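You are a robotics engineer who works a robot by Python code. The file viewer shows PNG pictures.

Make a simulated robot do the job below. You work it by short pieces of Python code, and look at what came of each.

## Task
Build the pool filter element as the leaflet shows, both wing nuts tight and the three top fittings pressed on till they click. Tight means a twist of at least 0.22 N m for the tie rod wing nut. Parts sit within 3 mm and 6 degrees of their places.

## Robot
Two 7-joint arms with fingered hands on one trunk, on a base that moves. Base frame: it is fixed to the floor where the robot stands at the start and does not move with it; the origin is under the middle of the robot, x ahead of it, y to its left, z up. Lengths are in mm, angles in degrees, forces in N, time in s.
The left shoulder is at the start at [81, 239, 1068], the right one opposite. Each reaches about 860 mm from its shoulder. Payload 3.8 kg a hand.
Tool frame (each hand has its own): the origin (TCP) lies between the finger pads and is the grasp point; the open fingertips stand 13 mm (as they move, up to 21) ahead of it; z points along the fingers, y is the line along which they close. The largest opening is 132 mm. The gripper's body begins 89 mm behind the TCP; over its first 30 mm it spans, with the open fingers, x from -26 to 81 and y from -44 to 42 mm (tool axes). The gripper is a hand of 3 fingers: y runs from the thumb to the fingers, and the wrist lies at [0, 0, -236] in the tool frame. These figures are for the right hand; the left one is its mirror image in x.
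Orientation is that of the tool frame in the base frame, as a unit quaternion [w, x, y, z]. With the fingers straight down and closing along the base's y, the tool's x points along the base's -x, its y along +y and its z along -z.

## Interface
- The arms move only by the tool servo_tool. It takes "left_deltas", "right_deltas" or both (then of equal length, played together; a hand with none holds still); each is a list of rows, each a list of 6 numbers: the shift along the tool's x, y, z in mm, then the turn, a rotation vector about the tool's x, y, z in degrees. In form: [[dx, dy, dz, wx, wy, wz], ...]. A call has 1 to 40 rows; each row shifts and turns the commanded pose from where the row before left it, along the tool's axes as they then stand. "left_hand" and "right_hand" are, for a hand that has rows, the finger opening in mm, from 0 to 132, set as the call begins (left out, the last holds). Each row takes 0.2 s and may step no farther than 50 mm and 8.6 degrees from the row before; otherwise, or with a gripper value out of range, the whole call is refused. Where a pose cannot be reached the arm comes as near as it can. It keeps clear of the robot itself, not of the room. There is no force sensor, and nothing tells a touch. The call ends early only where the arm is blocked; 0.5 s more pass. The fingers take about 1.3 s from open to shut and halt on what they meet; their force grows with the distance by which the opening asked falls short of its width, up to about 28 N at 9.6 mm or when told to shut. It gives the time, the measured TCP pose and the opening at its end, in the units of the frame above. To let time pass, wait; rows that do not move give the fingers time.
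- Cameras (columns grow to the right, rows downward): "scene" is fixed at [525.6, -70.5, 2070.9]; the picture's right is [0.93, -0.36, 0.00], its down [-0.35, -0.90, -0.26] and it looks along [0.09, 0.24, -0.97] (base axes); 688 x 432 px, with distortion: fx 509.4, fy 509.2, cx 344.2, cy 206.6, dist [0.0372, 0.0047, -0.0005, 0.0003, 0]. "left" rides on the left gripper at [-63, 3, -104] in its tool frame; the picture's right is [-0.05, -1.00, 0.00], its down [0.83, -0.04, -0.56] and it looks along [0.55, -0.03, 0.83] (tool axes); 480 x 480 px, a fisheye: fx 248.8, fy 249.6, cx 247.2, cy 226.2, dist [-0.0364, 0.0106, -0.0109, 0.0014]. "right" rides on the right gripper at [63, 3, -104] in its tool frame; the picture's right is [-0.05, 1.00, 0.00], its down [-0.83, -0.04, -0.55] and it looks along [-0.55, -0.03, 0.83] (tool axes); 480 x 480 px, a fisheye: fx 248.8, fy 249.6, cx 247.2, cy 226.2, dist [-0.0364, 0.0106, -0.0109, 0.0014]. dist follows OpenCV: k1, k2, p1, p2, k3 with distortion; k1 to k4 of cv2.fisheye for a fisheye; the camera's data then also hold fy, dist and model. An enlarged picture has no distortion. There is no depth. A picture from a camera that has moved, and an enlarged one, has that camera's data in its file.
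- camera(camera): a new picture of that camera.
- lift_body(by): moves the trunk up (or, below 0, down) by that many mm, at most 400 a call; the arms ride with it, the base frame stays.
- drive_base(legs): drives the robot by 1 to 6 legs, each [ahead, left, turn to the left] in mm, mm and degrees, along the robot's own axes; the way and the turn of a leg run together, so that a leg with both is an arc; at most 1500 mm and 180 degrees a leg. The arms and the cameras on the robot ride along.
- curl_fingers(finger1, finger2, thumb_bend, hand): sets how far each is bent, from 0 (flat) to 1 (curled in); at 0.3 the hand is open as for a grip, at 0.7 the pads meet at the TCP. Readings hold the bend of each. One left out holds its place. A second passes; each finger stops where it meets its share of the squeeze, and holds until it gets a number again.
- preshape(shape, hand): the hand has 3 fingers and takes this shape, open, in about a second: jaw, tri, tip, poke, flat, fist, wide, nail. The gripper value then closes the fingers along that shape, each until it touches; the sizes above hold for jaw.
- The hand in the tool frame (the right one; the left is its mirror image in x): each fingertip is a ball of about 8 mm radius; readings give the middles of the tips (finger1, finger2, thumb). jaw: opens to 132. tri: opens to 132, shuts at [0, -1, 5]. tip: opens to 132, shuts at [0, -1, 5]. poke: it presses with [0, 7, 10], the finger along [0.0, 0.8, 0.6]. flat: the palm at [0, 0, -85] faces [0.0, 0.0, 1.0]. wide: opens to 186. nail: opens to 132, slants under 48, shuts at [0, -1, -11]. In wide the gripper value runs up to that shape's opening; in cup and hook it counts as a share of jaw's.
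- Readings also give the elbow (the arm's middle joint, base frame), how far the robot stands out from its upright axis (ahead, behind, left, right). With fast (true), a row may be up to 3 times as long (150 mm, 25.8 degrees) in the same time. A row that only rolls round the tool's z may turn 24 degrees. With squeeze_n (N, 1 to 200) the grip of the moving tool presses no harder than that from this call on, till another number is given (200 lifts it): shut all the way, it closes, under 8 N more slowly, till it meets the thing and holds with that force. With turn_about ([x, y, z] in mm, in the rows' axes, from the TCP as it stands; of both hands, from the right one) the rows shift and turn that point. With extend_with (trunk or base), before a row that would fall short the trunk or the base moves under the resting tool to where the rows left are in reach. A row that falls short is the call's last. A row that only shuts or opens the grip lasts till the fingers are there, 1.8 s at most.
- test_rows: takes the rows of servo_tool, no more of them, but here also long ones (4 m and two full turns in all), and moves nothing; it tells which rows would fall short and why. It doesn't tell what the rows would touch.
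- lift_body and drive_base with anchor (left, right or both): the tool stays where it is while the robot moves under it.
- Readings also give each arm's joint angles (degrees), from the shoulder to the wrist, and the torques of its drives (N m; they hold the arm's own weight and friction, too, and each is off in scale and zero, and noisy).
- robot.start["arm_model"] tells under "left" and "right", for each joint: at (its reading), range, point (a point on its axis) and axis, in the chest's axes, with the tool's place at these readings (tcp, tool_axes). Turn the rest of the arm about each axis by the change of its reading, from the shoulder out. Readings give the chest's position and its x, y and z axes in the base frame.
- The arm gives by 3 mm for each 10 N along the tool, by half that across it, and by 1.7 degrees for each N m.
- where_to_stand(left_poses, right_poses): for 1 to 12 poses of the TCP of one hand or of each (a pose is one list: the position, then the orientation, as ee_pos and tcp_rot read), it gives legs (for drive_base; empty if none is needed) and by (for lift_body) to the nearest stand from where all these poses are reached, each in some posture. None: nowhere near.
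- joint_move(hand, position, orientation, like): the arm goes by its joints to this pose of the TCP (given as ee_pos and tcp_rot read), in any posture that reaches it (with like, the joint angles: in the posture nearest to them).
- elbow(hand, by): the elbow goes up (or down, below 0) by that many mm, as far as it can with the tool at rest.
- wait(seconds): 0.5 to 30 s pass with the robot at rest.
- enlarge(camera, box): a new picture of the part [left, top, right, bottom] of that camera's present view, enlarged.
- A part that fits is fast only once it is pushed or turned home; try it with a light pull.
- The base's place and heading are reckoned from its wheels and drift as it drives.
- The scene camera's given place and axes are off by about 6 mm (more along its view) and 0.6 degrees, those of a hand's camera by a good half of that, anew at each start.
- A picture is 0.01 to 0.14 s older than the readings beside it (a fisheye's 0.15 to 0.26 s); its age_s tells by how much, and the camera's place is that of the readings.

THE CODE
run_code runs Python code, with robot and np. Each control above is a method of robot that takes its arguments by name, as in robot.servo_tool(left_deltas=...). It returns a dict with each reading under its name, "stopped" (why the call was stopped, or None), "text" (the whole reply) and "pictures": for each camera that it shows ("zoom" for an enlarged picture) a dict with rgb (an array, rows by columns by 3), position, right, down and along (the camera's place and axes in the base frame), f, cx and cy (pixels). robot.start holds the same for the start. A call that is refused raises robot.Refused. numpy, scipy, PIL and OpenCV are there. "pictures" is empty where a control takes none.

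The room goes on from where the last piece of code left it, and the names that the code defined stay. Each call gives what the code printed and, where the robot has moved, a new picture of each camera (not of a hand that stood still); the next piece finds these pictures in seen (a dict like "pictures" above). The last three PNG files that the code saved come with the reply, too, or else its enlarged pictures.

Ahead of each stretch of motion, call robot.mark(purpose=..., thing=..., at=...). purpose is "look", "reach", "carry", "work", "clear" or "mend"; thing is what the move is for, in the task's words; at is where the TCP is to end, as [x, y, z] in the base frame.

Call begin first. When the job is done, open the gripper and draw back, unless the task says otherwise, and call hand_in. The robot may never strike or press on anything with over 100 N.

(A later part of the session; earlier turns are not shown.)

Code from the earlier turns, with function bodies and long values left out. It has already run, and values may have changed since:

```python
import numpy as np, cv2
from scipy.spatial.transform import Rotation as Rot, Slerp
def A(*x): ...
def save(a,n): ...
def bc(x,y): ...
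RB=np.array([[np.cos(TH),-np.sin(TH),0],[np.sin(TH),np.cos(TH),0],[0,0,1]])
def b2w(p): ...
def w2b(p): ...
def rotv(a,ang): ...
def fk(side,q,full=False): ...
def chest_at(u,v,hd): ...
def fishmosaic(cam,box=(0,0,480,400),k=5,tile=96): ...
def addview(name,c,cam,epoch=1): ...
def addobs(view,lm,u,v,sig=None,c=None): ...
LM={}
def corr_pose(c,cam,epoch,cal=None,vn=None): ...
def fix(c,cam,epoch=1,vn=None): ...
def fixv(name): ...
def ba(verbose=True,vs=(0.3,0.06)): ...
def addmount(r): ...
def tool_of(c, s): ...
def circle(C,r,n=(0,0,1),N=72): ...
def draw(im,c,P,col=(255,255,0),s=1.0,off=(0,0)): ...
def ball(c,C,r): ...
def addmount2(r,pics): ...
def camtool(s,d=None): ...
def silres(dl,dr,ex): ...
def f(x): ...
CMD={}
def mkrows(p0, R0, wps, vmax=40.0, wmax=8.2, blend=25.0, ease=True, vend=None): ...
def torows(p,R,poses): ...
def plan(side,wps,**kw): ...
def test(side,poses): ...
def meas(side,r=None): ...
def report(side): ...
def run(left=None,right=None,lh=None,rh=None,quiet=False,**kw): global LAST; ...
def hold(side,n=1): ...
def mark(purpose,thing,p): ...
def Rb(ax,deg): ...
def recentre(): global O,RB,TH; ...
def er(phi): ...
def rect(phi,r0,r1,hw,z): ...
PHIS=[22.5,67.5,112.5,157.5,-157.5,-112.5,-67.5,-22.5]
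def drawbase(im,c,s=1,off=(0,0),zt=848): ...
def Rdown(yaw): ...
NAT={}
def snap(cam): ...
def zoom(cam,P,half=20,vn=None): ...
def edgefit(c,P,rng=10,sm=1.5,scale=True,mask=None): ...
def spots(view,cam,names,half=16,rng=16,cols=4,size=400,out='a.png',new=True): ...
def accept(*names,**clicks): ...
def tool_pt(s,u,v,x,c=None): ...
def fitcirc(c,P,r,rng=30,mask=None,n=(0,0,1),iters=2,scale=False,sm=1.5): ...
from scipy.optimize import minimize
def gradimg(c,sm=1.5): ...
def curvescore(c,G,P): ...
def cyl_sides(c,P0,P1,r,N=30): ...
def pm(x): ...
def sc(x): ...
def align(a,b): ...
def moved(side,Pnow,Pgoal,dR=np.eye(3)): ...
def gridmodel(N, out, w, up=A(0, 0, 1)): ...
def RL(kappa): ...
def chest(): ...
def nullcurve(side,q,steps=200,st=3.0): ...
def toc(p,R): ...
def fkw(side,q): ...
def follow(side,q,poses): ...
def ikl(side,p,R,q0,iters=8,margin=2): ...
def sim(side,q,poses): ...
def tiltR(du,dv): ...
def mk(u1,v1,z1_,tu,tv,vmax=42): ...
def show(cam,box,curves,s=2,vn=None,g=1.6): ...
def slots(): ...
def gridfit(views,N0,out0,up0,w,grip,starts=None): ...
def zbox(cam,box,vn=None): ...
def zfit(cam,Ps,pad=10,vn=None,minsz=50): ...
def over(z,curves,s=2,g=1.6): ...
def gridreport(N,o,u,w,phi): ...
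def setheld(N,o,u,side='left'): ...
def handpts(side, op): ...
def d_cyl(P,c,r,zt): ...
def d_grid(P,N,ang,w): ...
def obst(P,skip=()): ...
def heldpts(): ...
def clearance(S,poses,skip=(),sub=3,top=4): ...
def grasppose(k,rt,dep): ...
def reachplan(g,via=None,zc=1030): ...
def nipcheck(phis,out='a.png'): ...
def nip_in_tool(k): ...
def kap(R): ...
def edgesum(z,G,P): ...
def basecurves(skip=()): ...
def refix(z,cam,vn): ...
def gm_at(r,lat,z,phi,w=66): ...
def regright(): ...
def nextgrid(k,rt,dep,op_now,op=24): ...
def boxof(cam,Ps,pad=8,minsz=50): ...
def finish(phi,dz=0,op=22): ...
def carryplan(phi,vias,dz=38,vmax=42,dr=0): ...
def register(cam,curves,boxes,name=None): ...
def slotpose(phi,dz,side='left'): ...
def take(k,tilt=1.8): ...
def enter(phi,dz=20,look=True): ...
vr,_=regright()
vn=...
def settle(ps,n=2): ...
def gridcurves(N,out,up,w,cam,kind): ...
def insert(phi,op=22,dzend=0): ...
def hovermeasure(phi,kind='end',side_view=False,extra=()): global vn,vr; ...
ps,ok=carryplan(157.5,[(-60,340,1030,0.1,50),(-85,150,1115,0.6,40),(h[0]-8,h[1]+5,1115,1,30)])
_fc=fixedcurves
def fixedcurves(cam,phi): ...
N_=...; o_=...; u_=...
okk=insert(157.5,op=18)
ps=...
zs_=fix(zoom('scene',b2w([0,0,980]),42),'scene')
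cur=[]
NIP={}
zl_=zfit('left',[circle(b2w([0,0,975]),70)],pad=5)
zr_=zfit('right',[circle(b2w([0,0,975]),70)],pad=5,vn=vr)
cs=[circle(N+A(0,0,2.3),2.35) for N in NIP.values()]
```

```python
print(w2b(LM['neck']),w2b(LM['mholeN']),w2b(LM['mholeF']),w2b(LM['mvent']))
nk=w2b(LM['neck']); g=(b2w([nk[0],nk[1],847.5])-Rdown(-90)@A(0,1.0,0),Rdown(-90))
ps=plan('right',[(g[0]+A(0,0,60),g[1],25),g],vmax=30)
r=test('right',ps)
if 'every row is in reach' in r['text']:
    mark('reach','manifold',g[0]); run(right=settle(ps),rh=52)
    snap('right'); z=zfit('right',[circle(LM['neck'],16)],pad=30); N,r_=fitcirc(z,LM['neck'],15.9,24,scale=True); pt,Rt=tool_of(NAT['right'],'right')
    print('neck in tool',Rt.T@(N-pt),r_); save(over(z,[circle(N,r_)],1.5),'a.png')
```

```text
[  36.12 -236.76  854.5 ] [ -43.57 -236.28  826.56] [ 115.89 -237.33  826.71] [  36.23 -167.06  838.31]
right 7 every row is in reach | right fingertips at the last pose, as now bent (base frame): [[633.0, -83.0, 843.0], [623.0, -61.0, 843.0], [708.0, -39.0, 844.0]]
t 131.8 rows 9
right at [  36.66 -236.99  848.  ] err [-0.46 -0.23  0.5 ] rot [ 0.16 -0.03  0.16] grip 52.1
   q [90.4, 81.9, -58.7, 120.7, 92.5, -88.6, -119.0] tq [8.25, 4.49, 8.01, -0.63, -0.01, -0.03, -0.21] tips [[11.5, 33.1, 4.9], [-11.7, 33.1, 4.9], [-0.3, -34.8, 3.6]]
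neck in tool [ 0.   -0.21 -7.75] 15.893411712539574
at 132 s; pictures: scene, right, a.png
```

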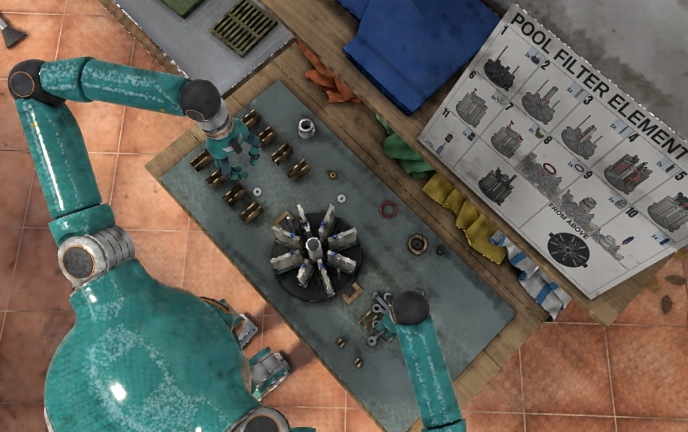

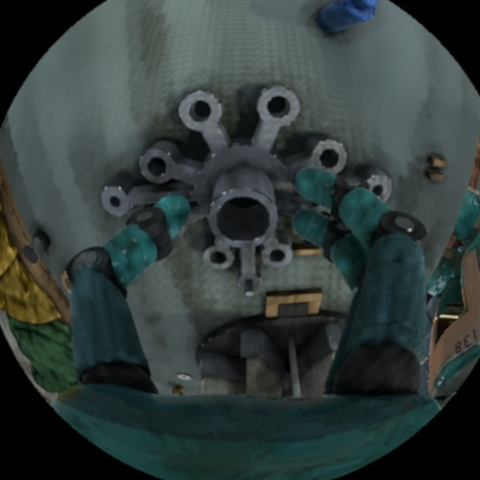

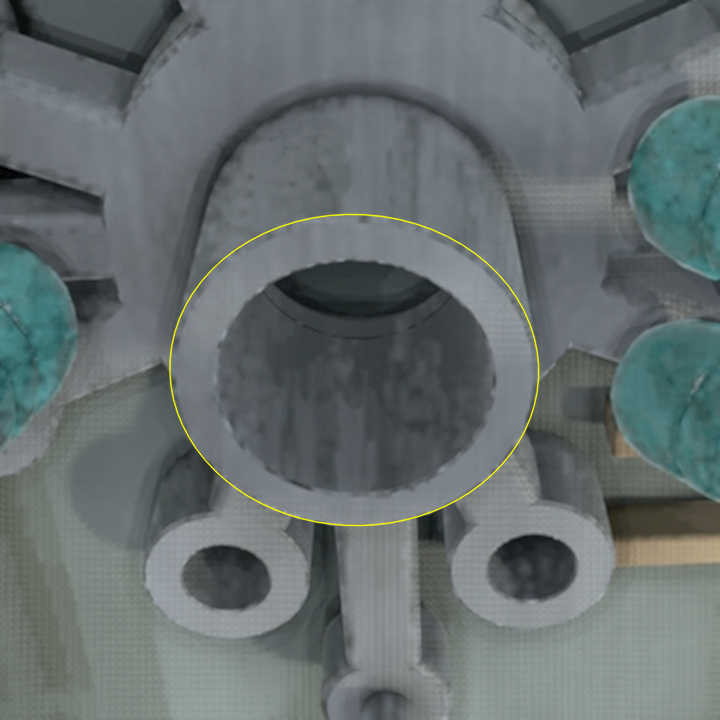

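```python
run(right=hold('right'),rh=0,squeeze_n=26)
lib8=r'''
def manicurves(P,M,all_=False):
    # P underside centre, M axes (x to the vent)
    up=M[:,2]; C={}
    for ph in PHIS:
        c=P+M@(er(ph)*50+A(0,0,15.5)); C['so',ph]=circle(c,9.4,up,40); C['si',ph]=circle(c,MS_I,up,30)
    for s in (1,-1):
        c=P+M@A(0,80*s,15.5); C['ro',s]=circle(c,10.9,up,40); C['ri',s]=circle(c,3.8,up,30)
    c=P+M@A(0,0,43.3); C['no',0]=circle(c,15.9,up,60); C['ni',0]=circle(c,12,up,60)
    C['v',0]=circle(P+M@A(70,0,27),2.9,up,24)
    return C
MS_I=5.2
def posefit(zs,curvefn,P0,M0,pivot,starts=None,prior=0.02,sms=((4,0.8),(1.3,0.25)),free=A(1,1,1,1,1,1)):
    Gs={}
    def pose(x):
        x=x*free; dR=M0@Rot.from_rotvec(np.radians(x[3:])).as_matrix()@M0.T
        return pivot+M0@x[:3]+dR@(P0-pivot),dR@M0
    def cost(x,sm):
        P,M=pose(x); s=0
        for j,(z,keys) in enumerate(zs):
            if (j,sm) not in Gs: Gs[j,sm]=gradimg(z,sm)
            C=curvefn(P,M)
            for k in (keys or C): s+=edgesum(z,Gs[j,sm],C[k])
        return -s+prior*(x[:3]@x[:3])+1e-4*(x@x)
    res=[]
    for x0 in (starts or [np.zeros(6)]):
        x=A(x0)
        for sm,stp in sms:
            r=minimize(cost,x,args=(sm,),method='Nelder-Mead',options=dict(initial_simplex=x+np.vstack([np.zeros(6),np.eye(6)*stp]),maxfev=300,xatol=0.02,fatol=0.002)); x=r.x
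        res.append((r.fun,x))
    res.sort(key=lambda t:t[0]); print([(round(float(f),2),np.round(x*free,2).tolist()) for f,x in res[:3]])
    return pose(res[0][1])
'''
open('lib8.py','w').write(lib8); exec(lib8)
snap('right'); d=LM['mholeF']-LM['mholeN']; ya=np.arctan2(d[1],d[0])+np.pi/2
M0=rotv([0,0,1],ya); P0=LM['neck']-A(0,0,43.3)
zA=zbox('right',[170,75,310,215]); zB=zbox('right',[90,130,200,240]); zC=zbox('right',[190,180,310,300]); zD=zbox('right',[290,120,400,230])
K=lambda *ph:[(a,p) for p in ph for a in ('so','si')]
zs=[(zA,K(157.5,-157.5)),(zB,K(-112.5)+[('ro',-1),('ri',-1)]),(zC,K(22.5,-22.5)+[('no',0),('ni',0)]),(zD,K(112.5))]
P_,M_=posefit(zs,manicurves,P0,M0,LM['neck']-A(0,0,11),starts=[A(0,b,0,a,0,0) for b in (0,1.5) for a in (0,1.5)])
print(w2b(P_),Rot.from_matrix(M0.T@M_).as_rotvec(degrees=True))
save(np.hstack([over(z,manicurves(P_,M_).values(),1,2) for z,k in zs]),'a.png')
```

```text
t 133.7 rows 1
right at [  38.66 -235.53  849.  ] err [1.54 1.22 1.5 ] rot [ 0.06 -0.1   0.16] grip 21.6
   q [90.5, 81.9, -58.7, 120.7, 92.6, -88.7, -119.1] tq [8.48, 3.85, 7.91, -0.2, -0.05, 0.08, -0.27] tips [[11.8, 17.8, 4.1], [-12.0, 16.9, 4.6], [0.5, -17.4, 3.4]]
[(-46.89, [-1.19, 0.04, 0.93, 0.41, 0.14, -0.95]), (-46.89, [-1.19, 0.05, 0.92, 0.41, 0.14, -0.95]), (-46.88, [-1.17, 0.05, 0.89, 0.39, 0.23, -0.95])]
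[  35.84 -238.02  812.13] [ 0.41  0.14 -0.95]
at 134 s; pictures: scene, right, a.png
```

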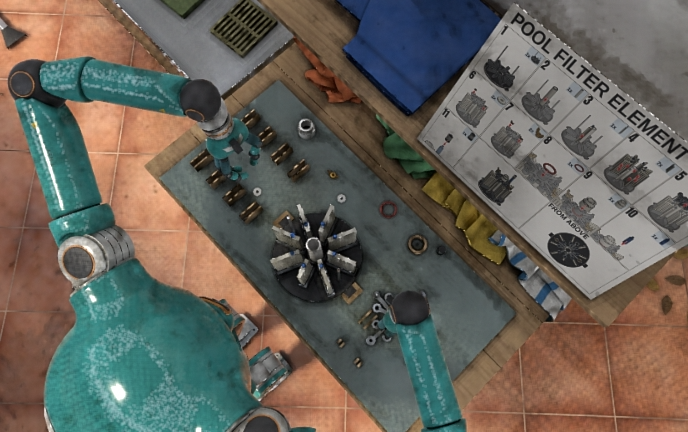

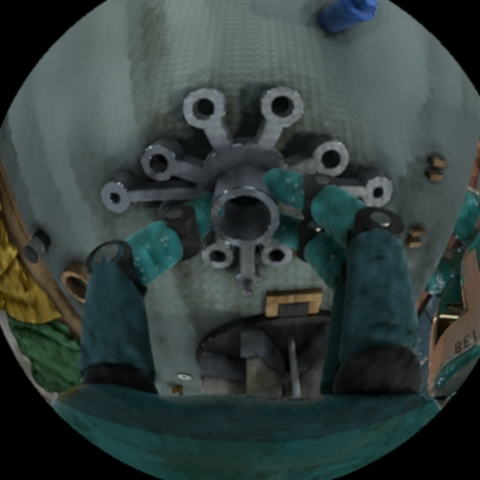

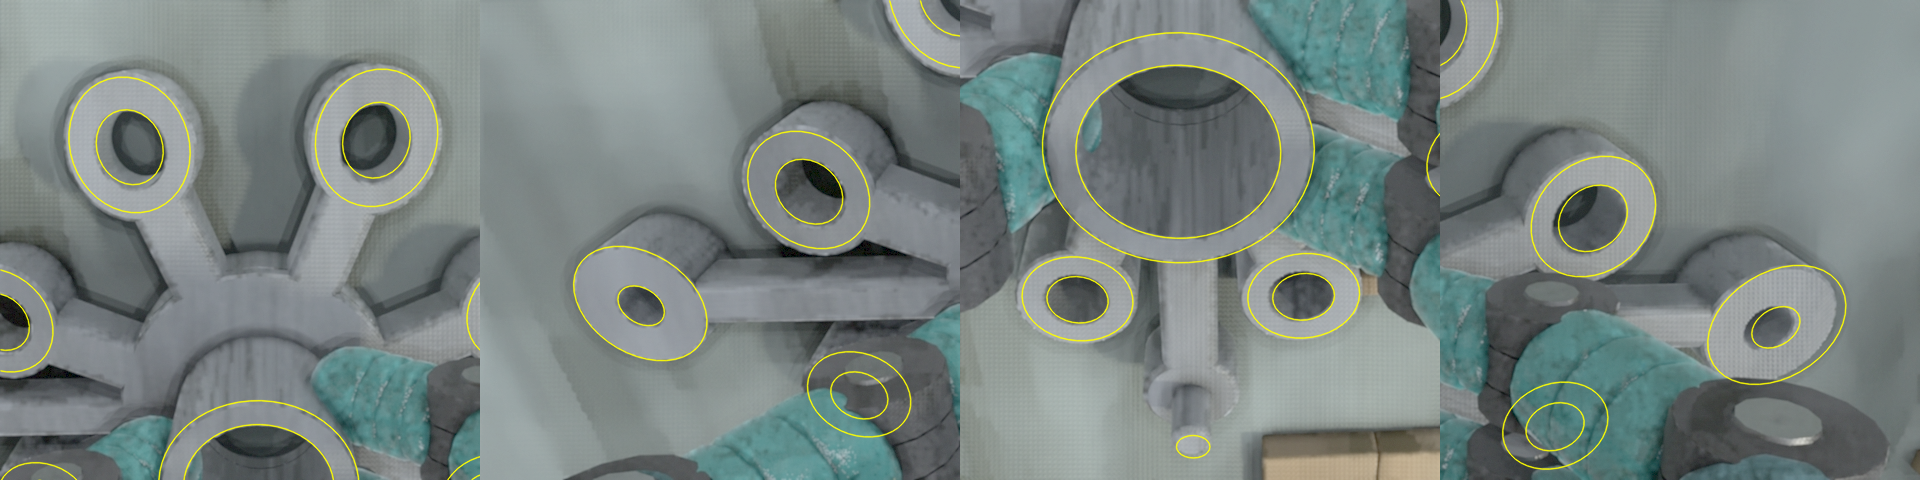

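```python
p,R=CMD['right']; pt,Rt=tool_of(NAT['right'],'right')
HM=dict(P=R.T@(P0-p)+A(0,1,0),M=R.T@M0@rotv([0,0,1],np.radians(-0.9)))
def manipose(z,d=(0,0),yaw=0):
    R=RB@rotv([0,0,1],np.radians(yaw))@HM['M'].T; return b2w([d[0],d[1],z])-R@HM['P'],R
hov=manipose(1001); print(w2b(hov[0]),RB.T@hov[1])
ps=plan('right',[(p+A(0,0,35),R,15),(b2w([34,-225,1050]),Rdown(-140),35),(hov[0]+A(0,0,16),hov[1],14),hov],vmax=38)
S=np.array([[*(HM['P']+HM['M']@A(x,y,8)),12] for x,y in [(0,80),(0,-80),(0,60),(0,-60),(70,0),(0,0)]+[tuple(er(ph)[:2]*50) for ph in PHIS]])
print(clearance(S,ps[1:],skip=('mat',)))
r=test('right',ps+[manipose(961)])
if 'every row is in reach' in r['text']:
    mark('carry','manifold',manipose(961.3)[0]); run(right=settle(ps,3))
```

```text
[   0.04   -2.   1037.3 ] [[-1.   -0.02  0.  ]
 [-0.02  1.    0.  ]
 [ 0.    0.   -1.  ]]
[('rodL', (3.5, 13)), ('rodR', (3.5, 13)), (-157.5, (23.7, 13)), (-112.5, (23.7, 13))]
right 16 every row is in reach | right fingertips at the last pose, as now bent (base frame): [[526.0, 159.0, 994.0], [548.0, 168.0, 993.0], [551.0, 132.0, 995.0]]
t 137.5 rows 18
right at [  -0.53   -0.77 1038.  ] err [-0.58  1.23  0.7 ] rot [0.25 0.07 0.09] grip 20.5
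   q [136.2, 49.7, -71.8, 104.3, 116.6, -96.9, -3.5] tq [10.58, 2.49, 8.28, -2.4, 0.11, -0.12, -0.26] tips [[12.4, 18.3, 4.4], [-12.0, 16.9, 4.6], [0.4, -15.1, 2.2]]
at 138 s; pictures: scene, right
```

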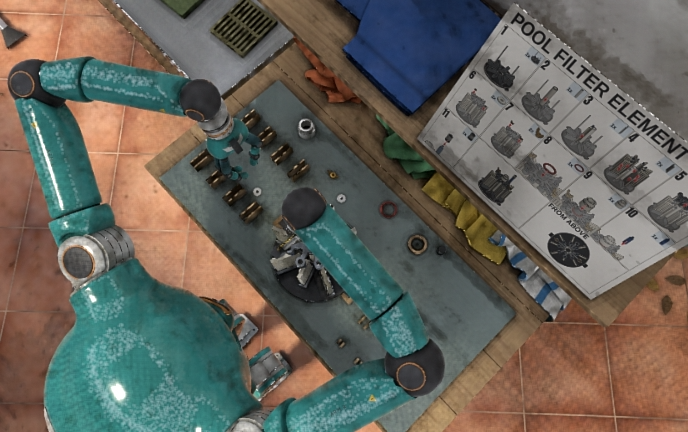

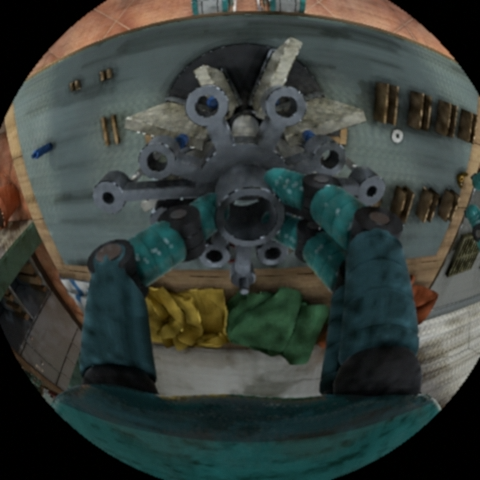

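```python
def nipcurves(): return [(circle(NIP[ph],4.5),1) for ph in PHIS]+[(circle(NIP[ph]+A(0,0,2.3),2.35),0.5) for ph in PHIS]
def manicurves(P,M,all_=False):
    up=M[:,2]; C={}
    for ph in PHIS:
        c=P+M@(er(ph)*50+A(0,0,15.5)); C['so',ph]=circle(c,9.7,up,40); C['si',ph]=circle(c,5.3,up,30)
    for s in (1,-1):
        c=P+M@A(0,80*s,15.5); C['ro',s]=circle(c,10.9,up,40); C['ri',s]=circle(c,3.8,up,30)
    c=P+M@A(0,0,43.3); C['no',0]=circle(c,15.9,up,60); C['ni',0]=circle(c,12,up,60)
    return C
snap('right'); snap('left'); pt,Rt=tool_of(NAT['right'],'right')
P0=pt+Rt@HM['P']; M0=Rt@HM['M']
cv=[(circle(LM['washer1'],10.9),2),(circle(LM['blue'],3),0.5)]+nipcurves()
zA=zbox('right',[170,75,310,215]); zB=zbox('right',[85,125,200,240]); zC=zbox('right',[190,180,310,300]); zD=zbox('right',[290,120,400,230])
zs=[(zA,K(157.5,-157.5)),(zB,K(-112.5)+[('ro',-1),('ri',-1)]),(zC,K(22.5,-22.5)+[('no',0),('ni',0)]),(zD,K(112.5)+[('ro',1),('ri',1)])]
P_,M_=posefit(zs,manicurves,P0,M0,P0+A(0,0,32),starts=[A(0,b,0,a,c,0) for b in (0,1.5) for a in (-4,-2) for c in (0,)])
print(w2b(P_),Rot.from_matrix(RB.T@M_).as_rotvec(degrees=True))
save(np.hstack([over(z,list(manicurves(P_,M_).values())+[(c,(255,0,255)) for c,w in cv],1,2) for z,k in zs]),'a.png')
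zl_=zfit('left',[circle(b2w([0,0,1005]),75)],pad=5); save(over(zl_,[],2,1.8),'b.png')
```

```text
[(-52.96, [-0.66, 0.05, 0.55, -5.26, 1.15, -2.91]), (-52.96, [-0.67, 0.05, 0.57, -5.26, 1.16, -2.91]), (-33.25, [-0.64, 1.06, 1.46, -1.76, -0.05, -0.29])]
[  -1.94   -1.49 1001.83] [-5.15  1.19 -2.83]
at 138 s; pictures: a.png, b.png
```

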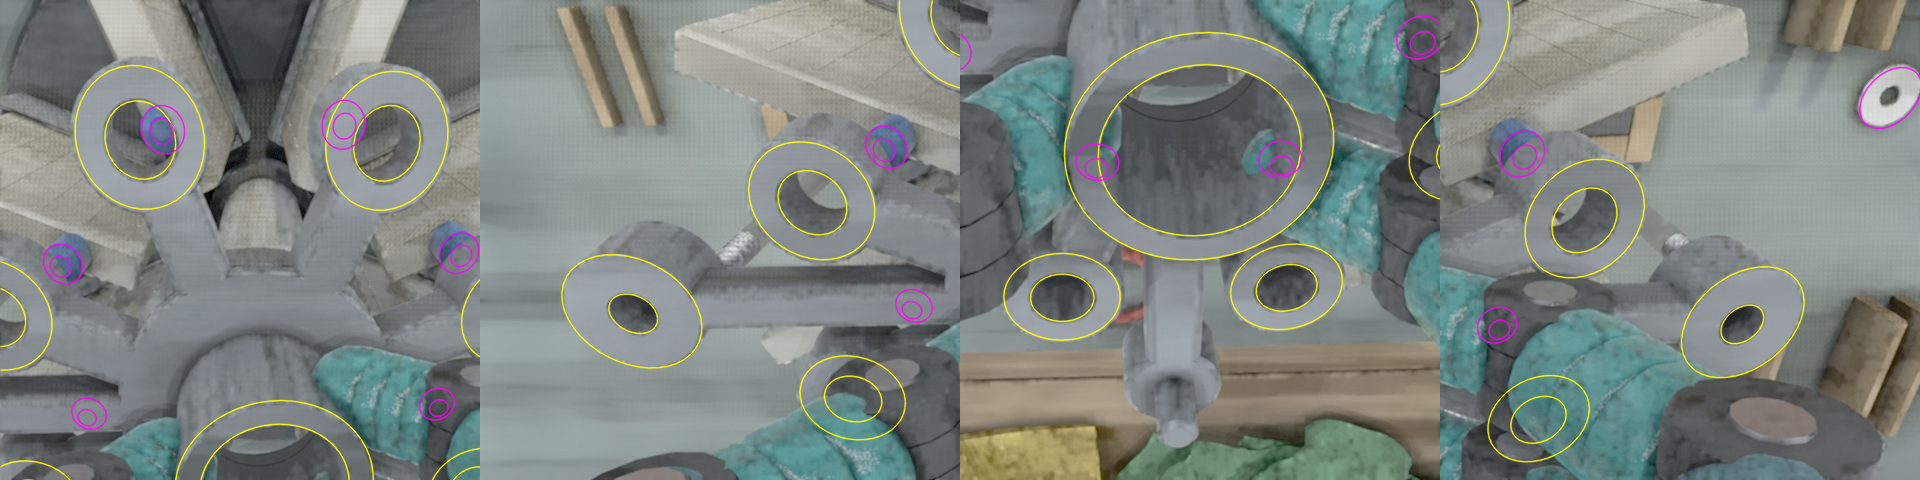

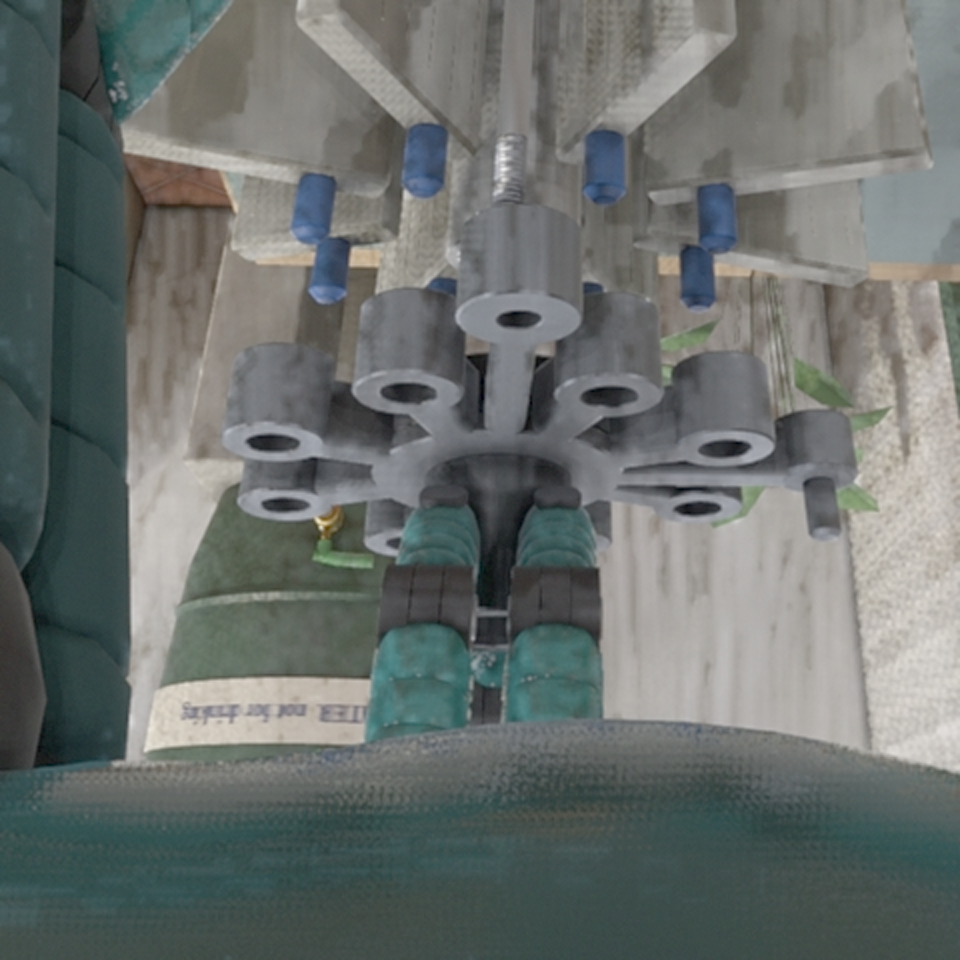

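```python
def setmani(P,M):
    p,R=CMD['right']; HM.update(P=R.T@(P-p),M=R.T@M)
setmani(P_,M_); g=manipose(999.5); print(w2b(g[0]))
run(right=settle(plan('right',[g],vmax=4,wmax=2.5),3))
def manimeasure(reg=True):
    global vn,vl
    snap('right'); snap('left'); p,R=CMD['right']; P0=p+R@HM['P']; M0=R@HM['M']
    cv=[(circle(LM['washer1'],10.9),2)]+nipcurves()
    for k in ('rodL','rodR'):
        for s_ in cyl_sides(NAT['left'],LM[k]-A(0,0,18),LM[k]-A(0,0,100),2.9): cv.append((s_,0))
    vn,z0=register('right',[c for c in cv if c[1]>0],[boxof('right',[circle(NIP[ph],6)],minsz=40) for ph in (-157.5,157.5,-112.5,112.5)]+[boxof('right',[circle(LM['washer1'],11)],minsz=40)])
    cl=[(circle(LM['washer1'],10.9),2),(circle(LM['washer2'],10.9),1)]+[(s_,1) for ph in (22.5,67.5,112.5,157.5) for s_ in cyl_sides(NAT['left'],NIP[ph],NIP[ph]-A(0,0,9),4.5,10)]+[(circle(NIP[ph]+A(0,0,2.3),2.35),0.7) for ph in (22.5,67.5,112.5,157.5)]+[(s_,1) for s_ in cyl_sides(NAT['left'],LM['rodL']-A(0,0,18),LM['rodL']-A(0,0,80),2.9)]
    vl,z1=register('left',cl,[boxof('left',[circle(b2w([0,40,972]),48)],pad=2),boxof('left',[circle(LM['washer1'],11)],minsz=40)])
    zA=zbox('right',[170,75,310,215],vn); zB=zbox('right',[85,125,200,240],vn); zC=zbox('right',[190,180,310,300],vn); zD=zbox('right',[290,120,400,230],vn)
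    zE=zfit('left',[circle(P0+A(0,0,10)+RB@A(0,35,0),58)],pad=2,vn=vl)
    zs=[(zA,K(157.5,-157.5)),(zB,K(-112.5)+[('ro',-1),('ri',-1)]),(zC,K(22.5,-22.5)+[('no',0),('ni',0)]),(zD,K(112.5)+[('ro',1),('ri',1)]),(zE,K(22.5,67.5,112.5,157.5)+[('ro',1),('ri',1)])]
    P,M=posefit(zs,manicurves,P0,M0,P0+A(0,0,32),starts=[np.zeros(6),A(0,0,0,-1,0,-.5),A(0,0,0,1,0,.5)])
    print('manifold',w2b(P),Rot.from_matrix(RB.T@M).as_rotvec(degrees=True),'holes',w2b(P+M@A(0,80,0)),w2b(P+M@A(0,-80,0)))
    save(np.hstack([over(z,list(manicurves(P,M).values())+[(c,(255,0,255)) for c,w in cv],1,2) for z,k in zs[:4]]),'a.png')
    save(np.hstack([over(zE,list(manicurves(P,M).values())+[(c,(255,0,255)) for c,w in cl],1.8,2),over(z1[0],[(c,(255,0,255)) for c,w in cl],1.8,2)]),'b.png')
    return P,M
P_,M_=manimeasure()
```

```text
[   1.35   -3.61 1034.82]
t 139.0 rows 7
right at [   1.61   -2.4  1036.5 ] err [0.26 1.21 1.68] rot [-0.    0.01 -0.13] grip 19.9
   q [133.8, 53.0, -69.5, 107.9, 115.1, -93.1, -6.0] tq [11.29, 2.09, 7.99, -2.72, 0.01, -0.07, -0.19] tips [[12.4, 18.3, 4.4], [-12.0, 16.9, 4.6], [0.4, -15.1, 2.2]]
vn [-1.36 -0.51 -0.86 -0.   -0.01  0.04] shift [-0.88 -1.4   0.29] -21.836156269124867 -13.250708638950787
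vn [-0.46 -0.97 -1.27  0.11 -0.04 -0.04] shift [-0.53  1.57  0.11] -51.00121313928808 -24.65051433726895
[(-103.22, [0.48, -0.44, -0.28, 0.07, 0.01, -0.56]), (-103.22, [0.47, -0.43, -0.27, 0.07, 0.02, -0.56]), (-103.21, [0.48, -0.44, -0.28, 0.08, 0.02, -0.56])]
manifold [  0.47  -0.4  999.22] [ 0.07  0.01 -0.56] holes [  1.25  79.6  999.32] [ -0.32 -80.39 999.13]
at 139 s; pictures: scene, right, a.png, b.png
```

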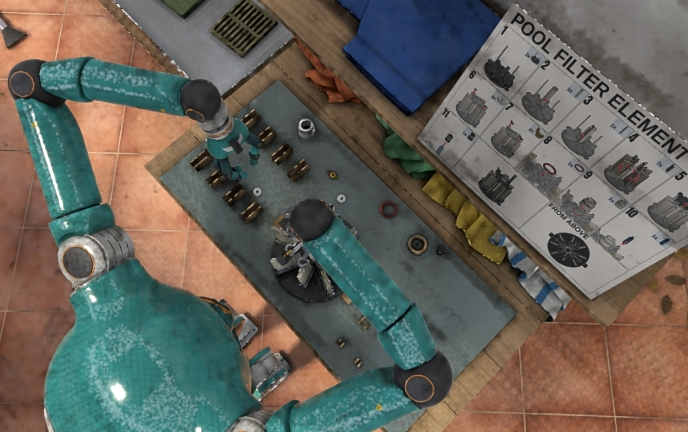

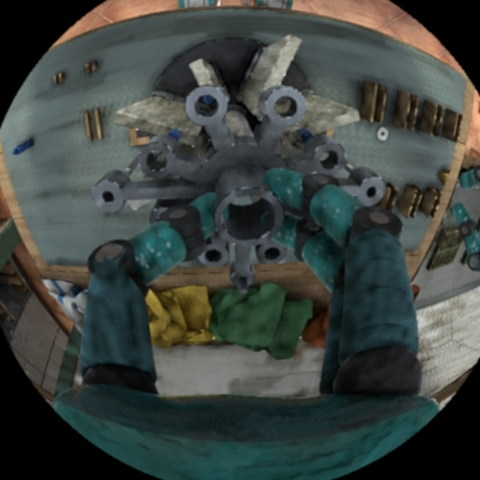

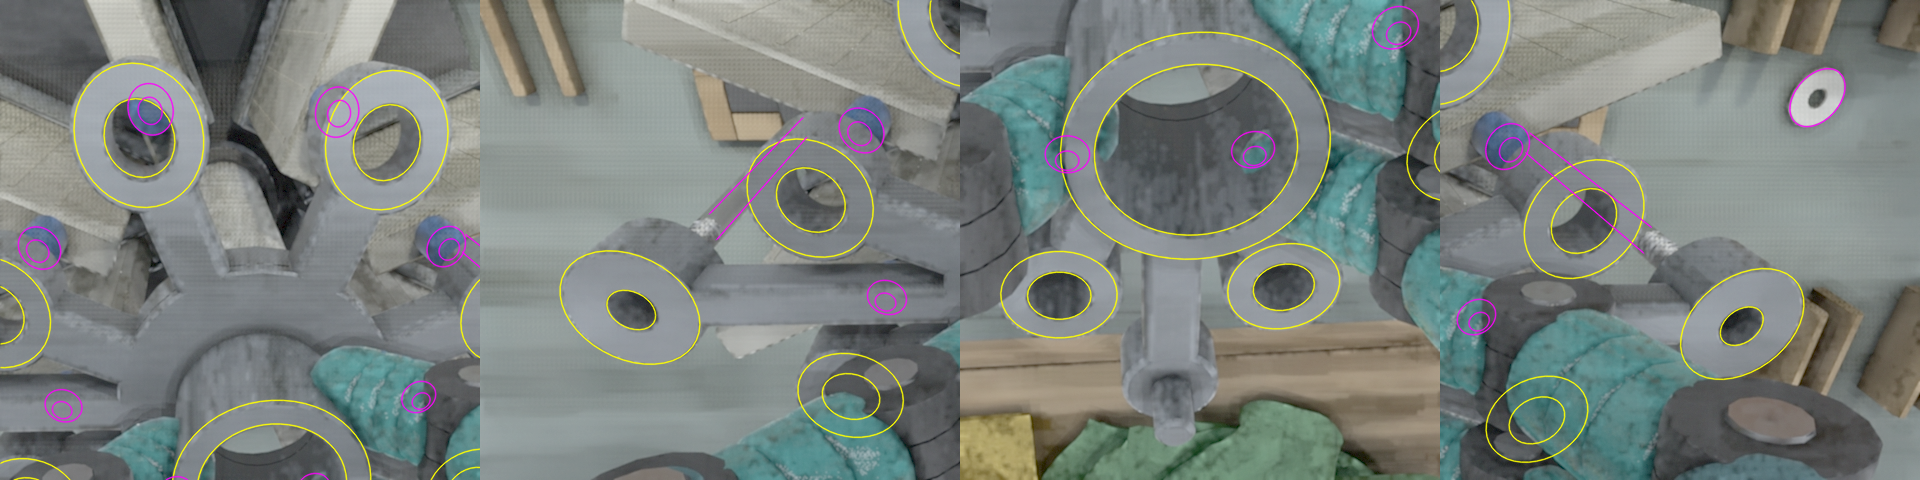

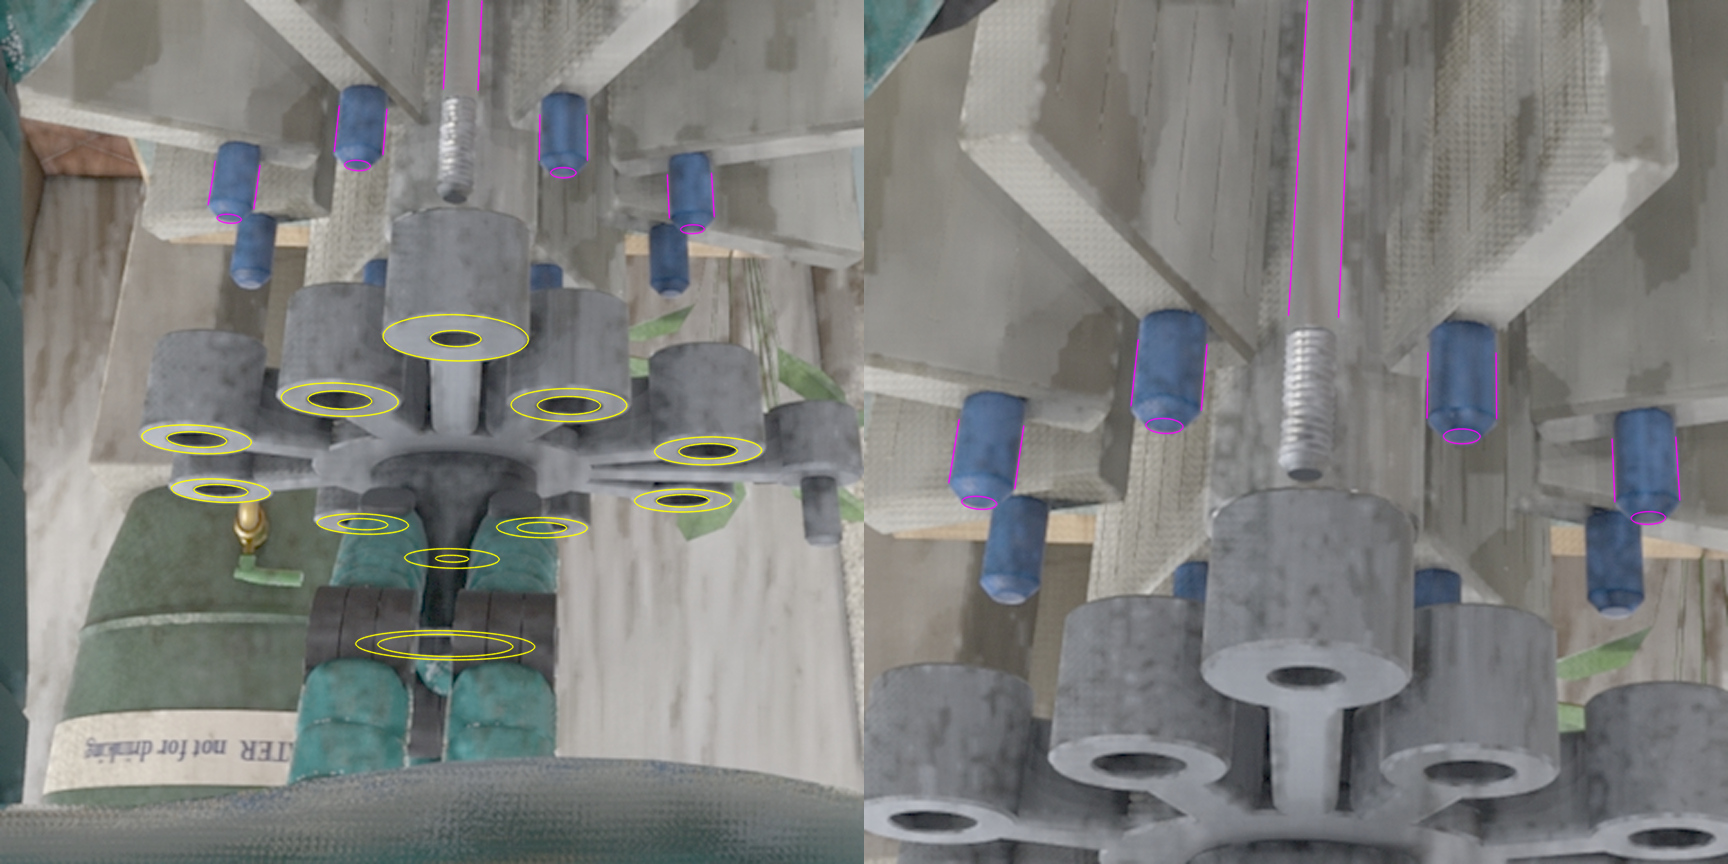

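```python
setmani(P_,M_)
run(right=settle(plan('right',[(*manipose(996.5,yaw=0.15),1),manipose(986,yaw=0.15)],vmax=3.5,wmax=2),2))
P_,M_=manimeasure()
```

```text
t 140.7 rows 8
right at [   0.76   -2.38 1022.8 ] err [-0.16  0.78  1.2 ] rot [-0.06 -0.01  0.21] grip 19.9
   q [132.4, 52.9, -69.8, 109.1, 113.8, -92.0, -6.4] tq [11.16, 2.42, 8.41, -2.34, 0.03, 0.0, -0.26] tips [[12.4, 18.3, 4.4], [-11.6, 16.5, 5.0], [0.0, -15.5, 3.4]]
vn [ 0.85  0.54 -0.01 -0.06  0.03  0.07] shift [0.41 0.84 0.39] -19.840897117496795 -11.362828558140183
vn [-0.36 -1.   -1.21  0.1  -0.03 -0.05] shift [-0.43  1.55  0.06] -51.53513084768249 -28.34396089539741
[(-102.47, [-0.09, -0.39, 0.29, 0.32, -0.18, 0.39]), (-102.47, [-0.09, -0.39, 0.3, 0.31, -0.18, 0.4]), (-102.47, [-0.09, -0.39, 0.3, 0.32, -0.17, 0.39])]
manifold [  0.01  -0.21 986.3 ] [ 0.32 -0.18  0.54] holes [ -0.75  79.79 986.75] [  0.77 -80.2  985.84]
at 141 s; pictures: scene, right, a.png, b.png
```

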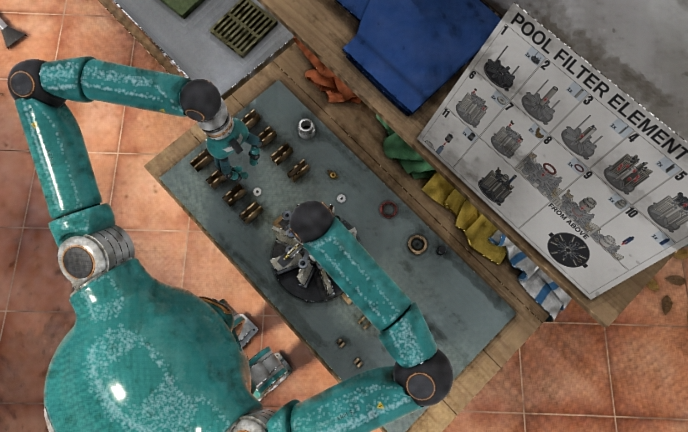

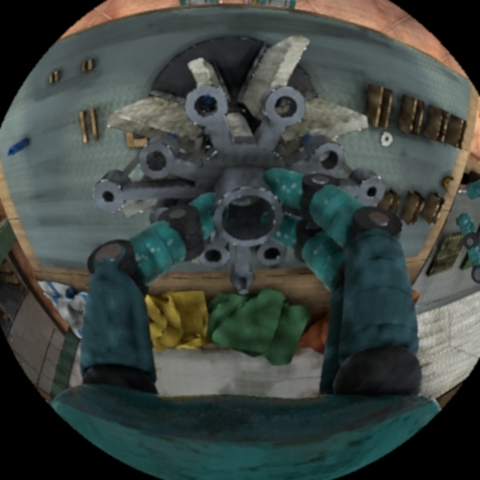

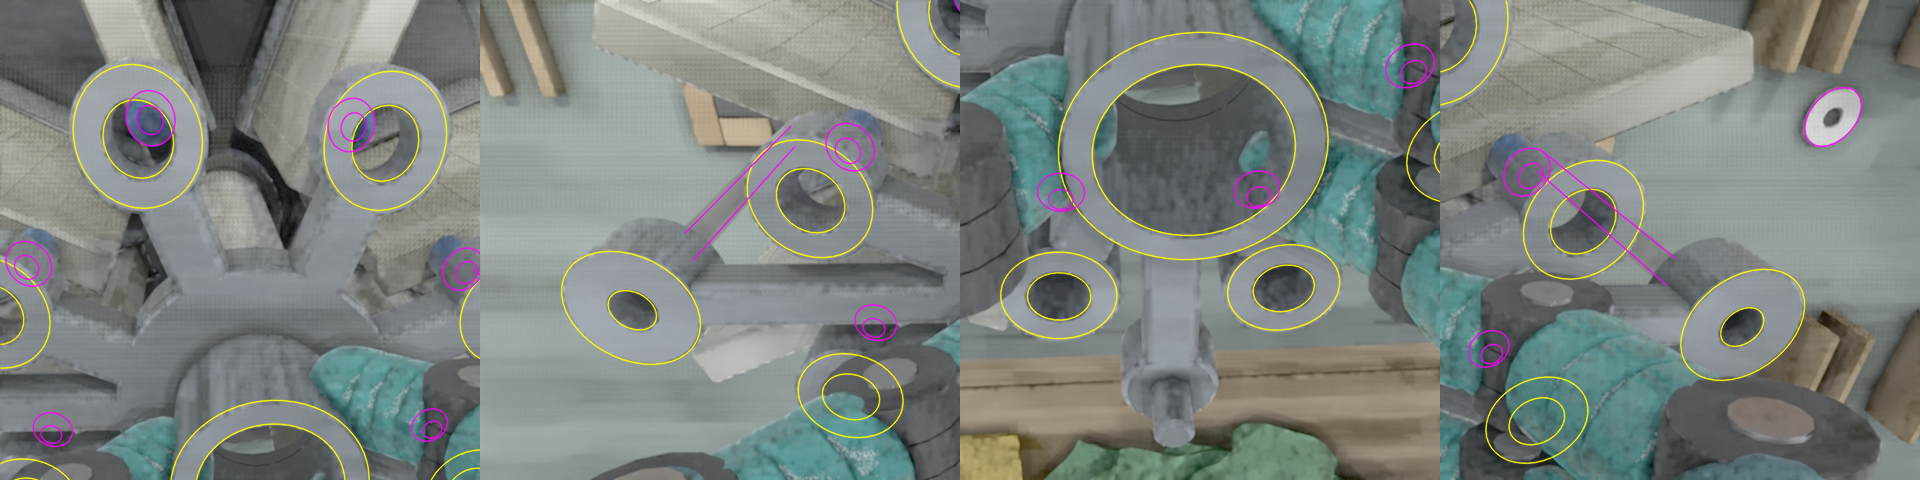

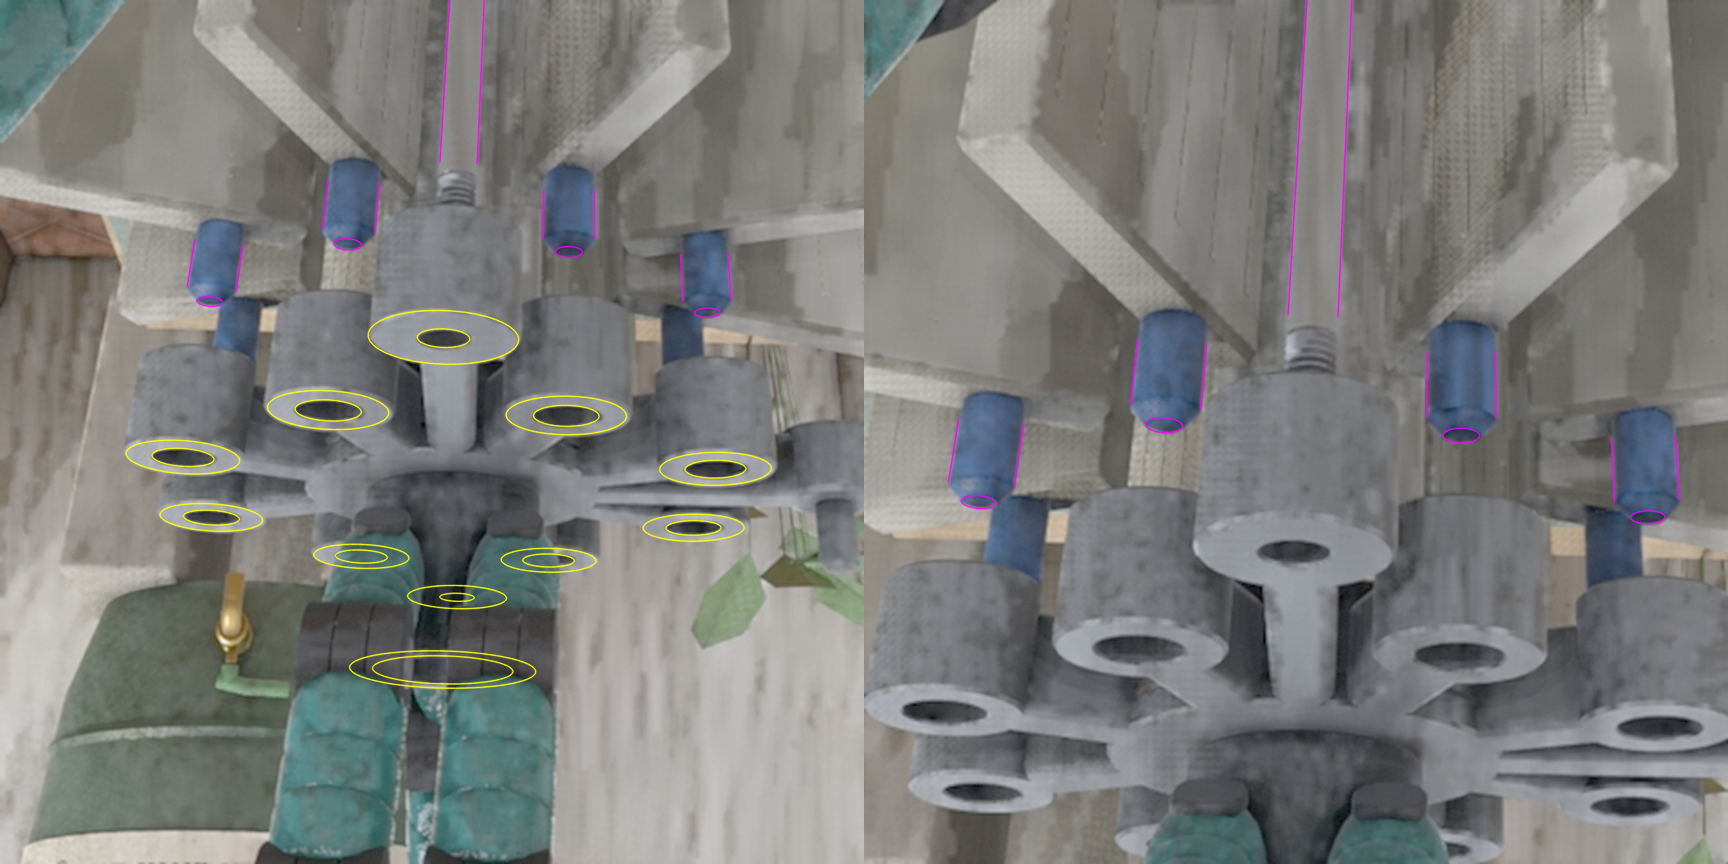

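```python
import inspect
setmani(P_,M_)
g=manipose(971.0)
mark('carry','manifold',manipose(961.0)[0])
ps=plan('right',[g],vmax=14,wmax=10)
print(len(ps))
r=run(right=settle(ps,2))
P_,M_=manimeasure()
```

```text
2
t 141.6 rows 4
right at [   1.93   -2.42 1008.3 ] err [0.94 0.34 1.98] rot [-0.03  0.12  0.07] grip 19.9
   q [131.0, 52.6, -70.6, 110.1, 112.5, -91.0, -5.4] tq [11.11, 1.77, 7.97, -2.17, -0.04, 0.02, -0.26] tips [[12.4, 18.3, 4.4], [-11.6, 16.5, 5.0], [0.0, -15.5, 3.4]]
vn [-0.32  0.02  0.77 -0.14  0.08  0.21] shift [ 0.46 -0.25 -0.64] -20.361374479743727 -12.021746583395862
vn [-0.38 -0.95 -1.45  0.07 -0.03 -0.06] shift [-0.45  1.7   0.24] -35.85560071492262 -23.521984143174713
[(-95.22, [0.17, -0.3, 0.58, 0.31, 0.12, -0.22]), (-94.86, [0.04, -0.32, 0.71, 0.04, 0.13, -0.23]), (-94.85, [0.06, -0.31, 0.71, 0.02, 0.14, -0.25])]
manifold [  0.11  -0.12 971.58] [ 0.31  0.12 -0.22] holes [  0.41  79.88 972.02] [ -0.2  -80.12 971.14]
at 142 s; pictures: scene, right, a.png, b.png
```

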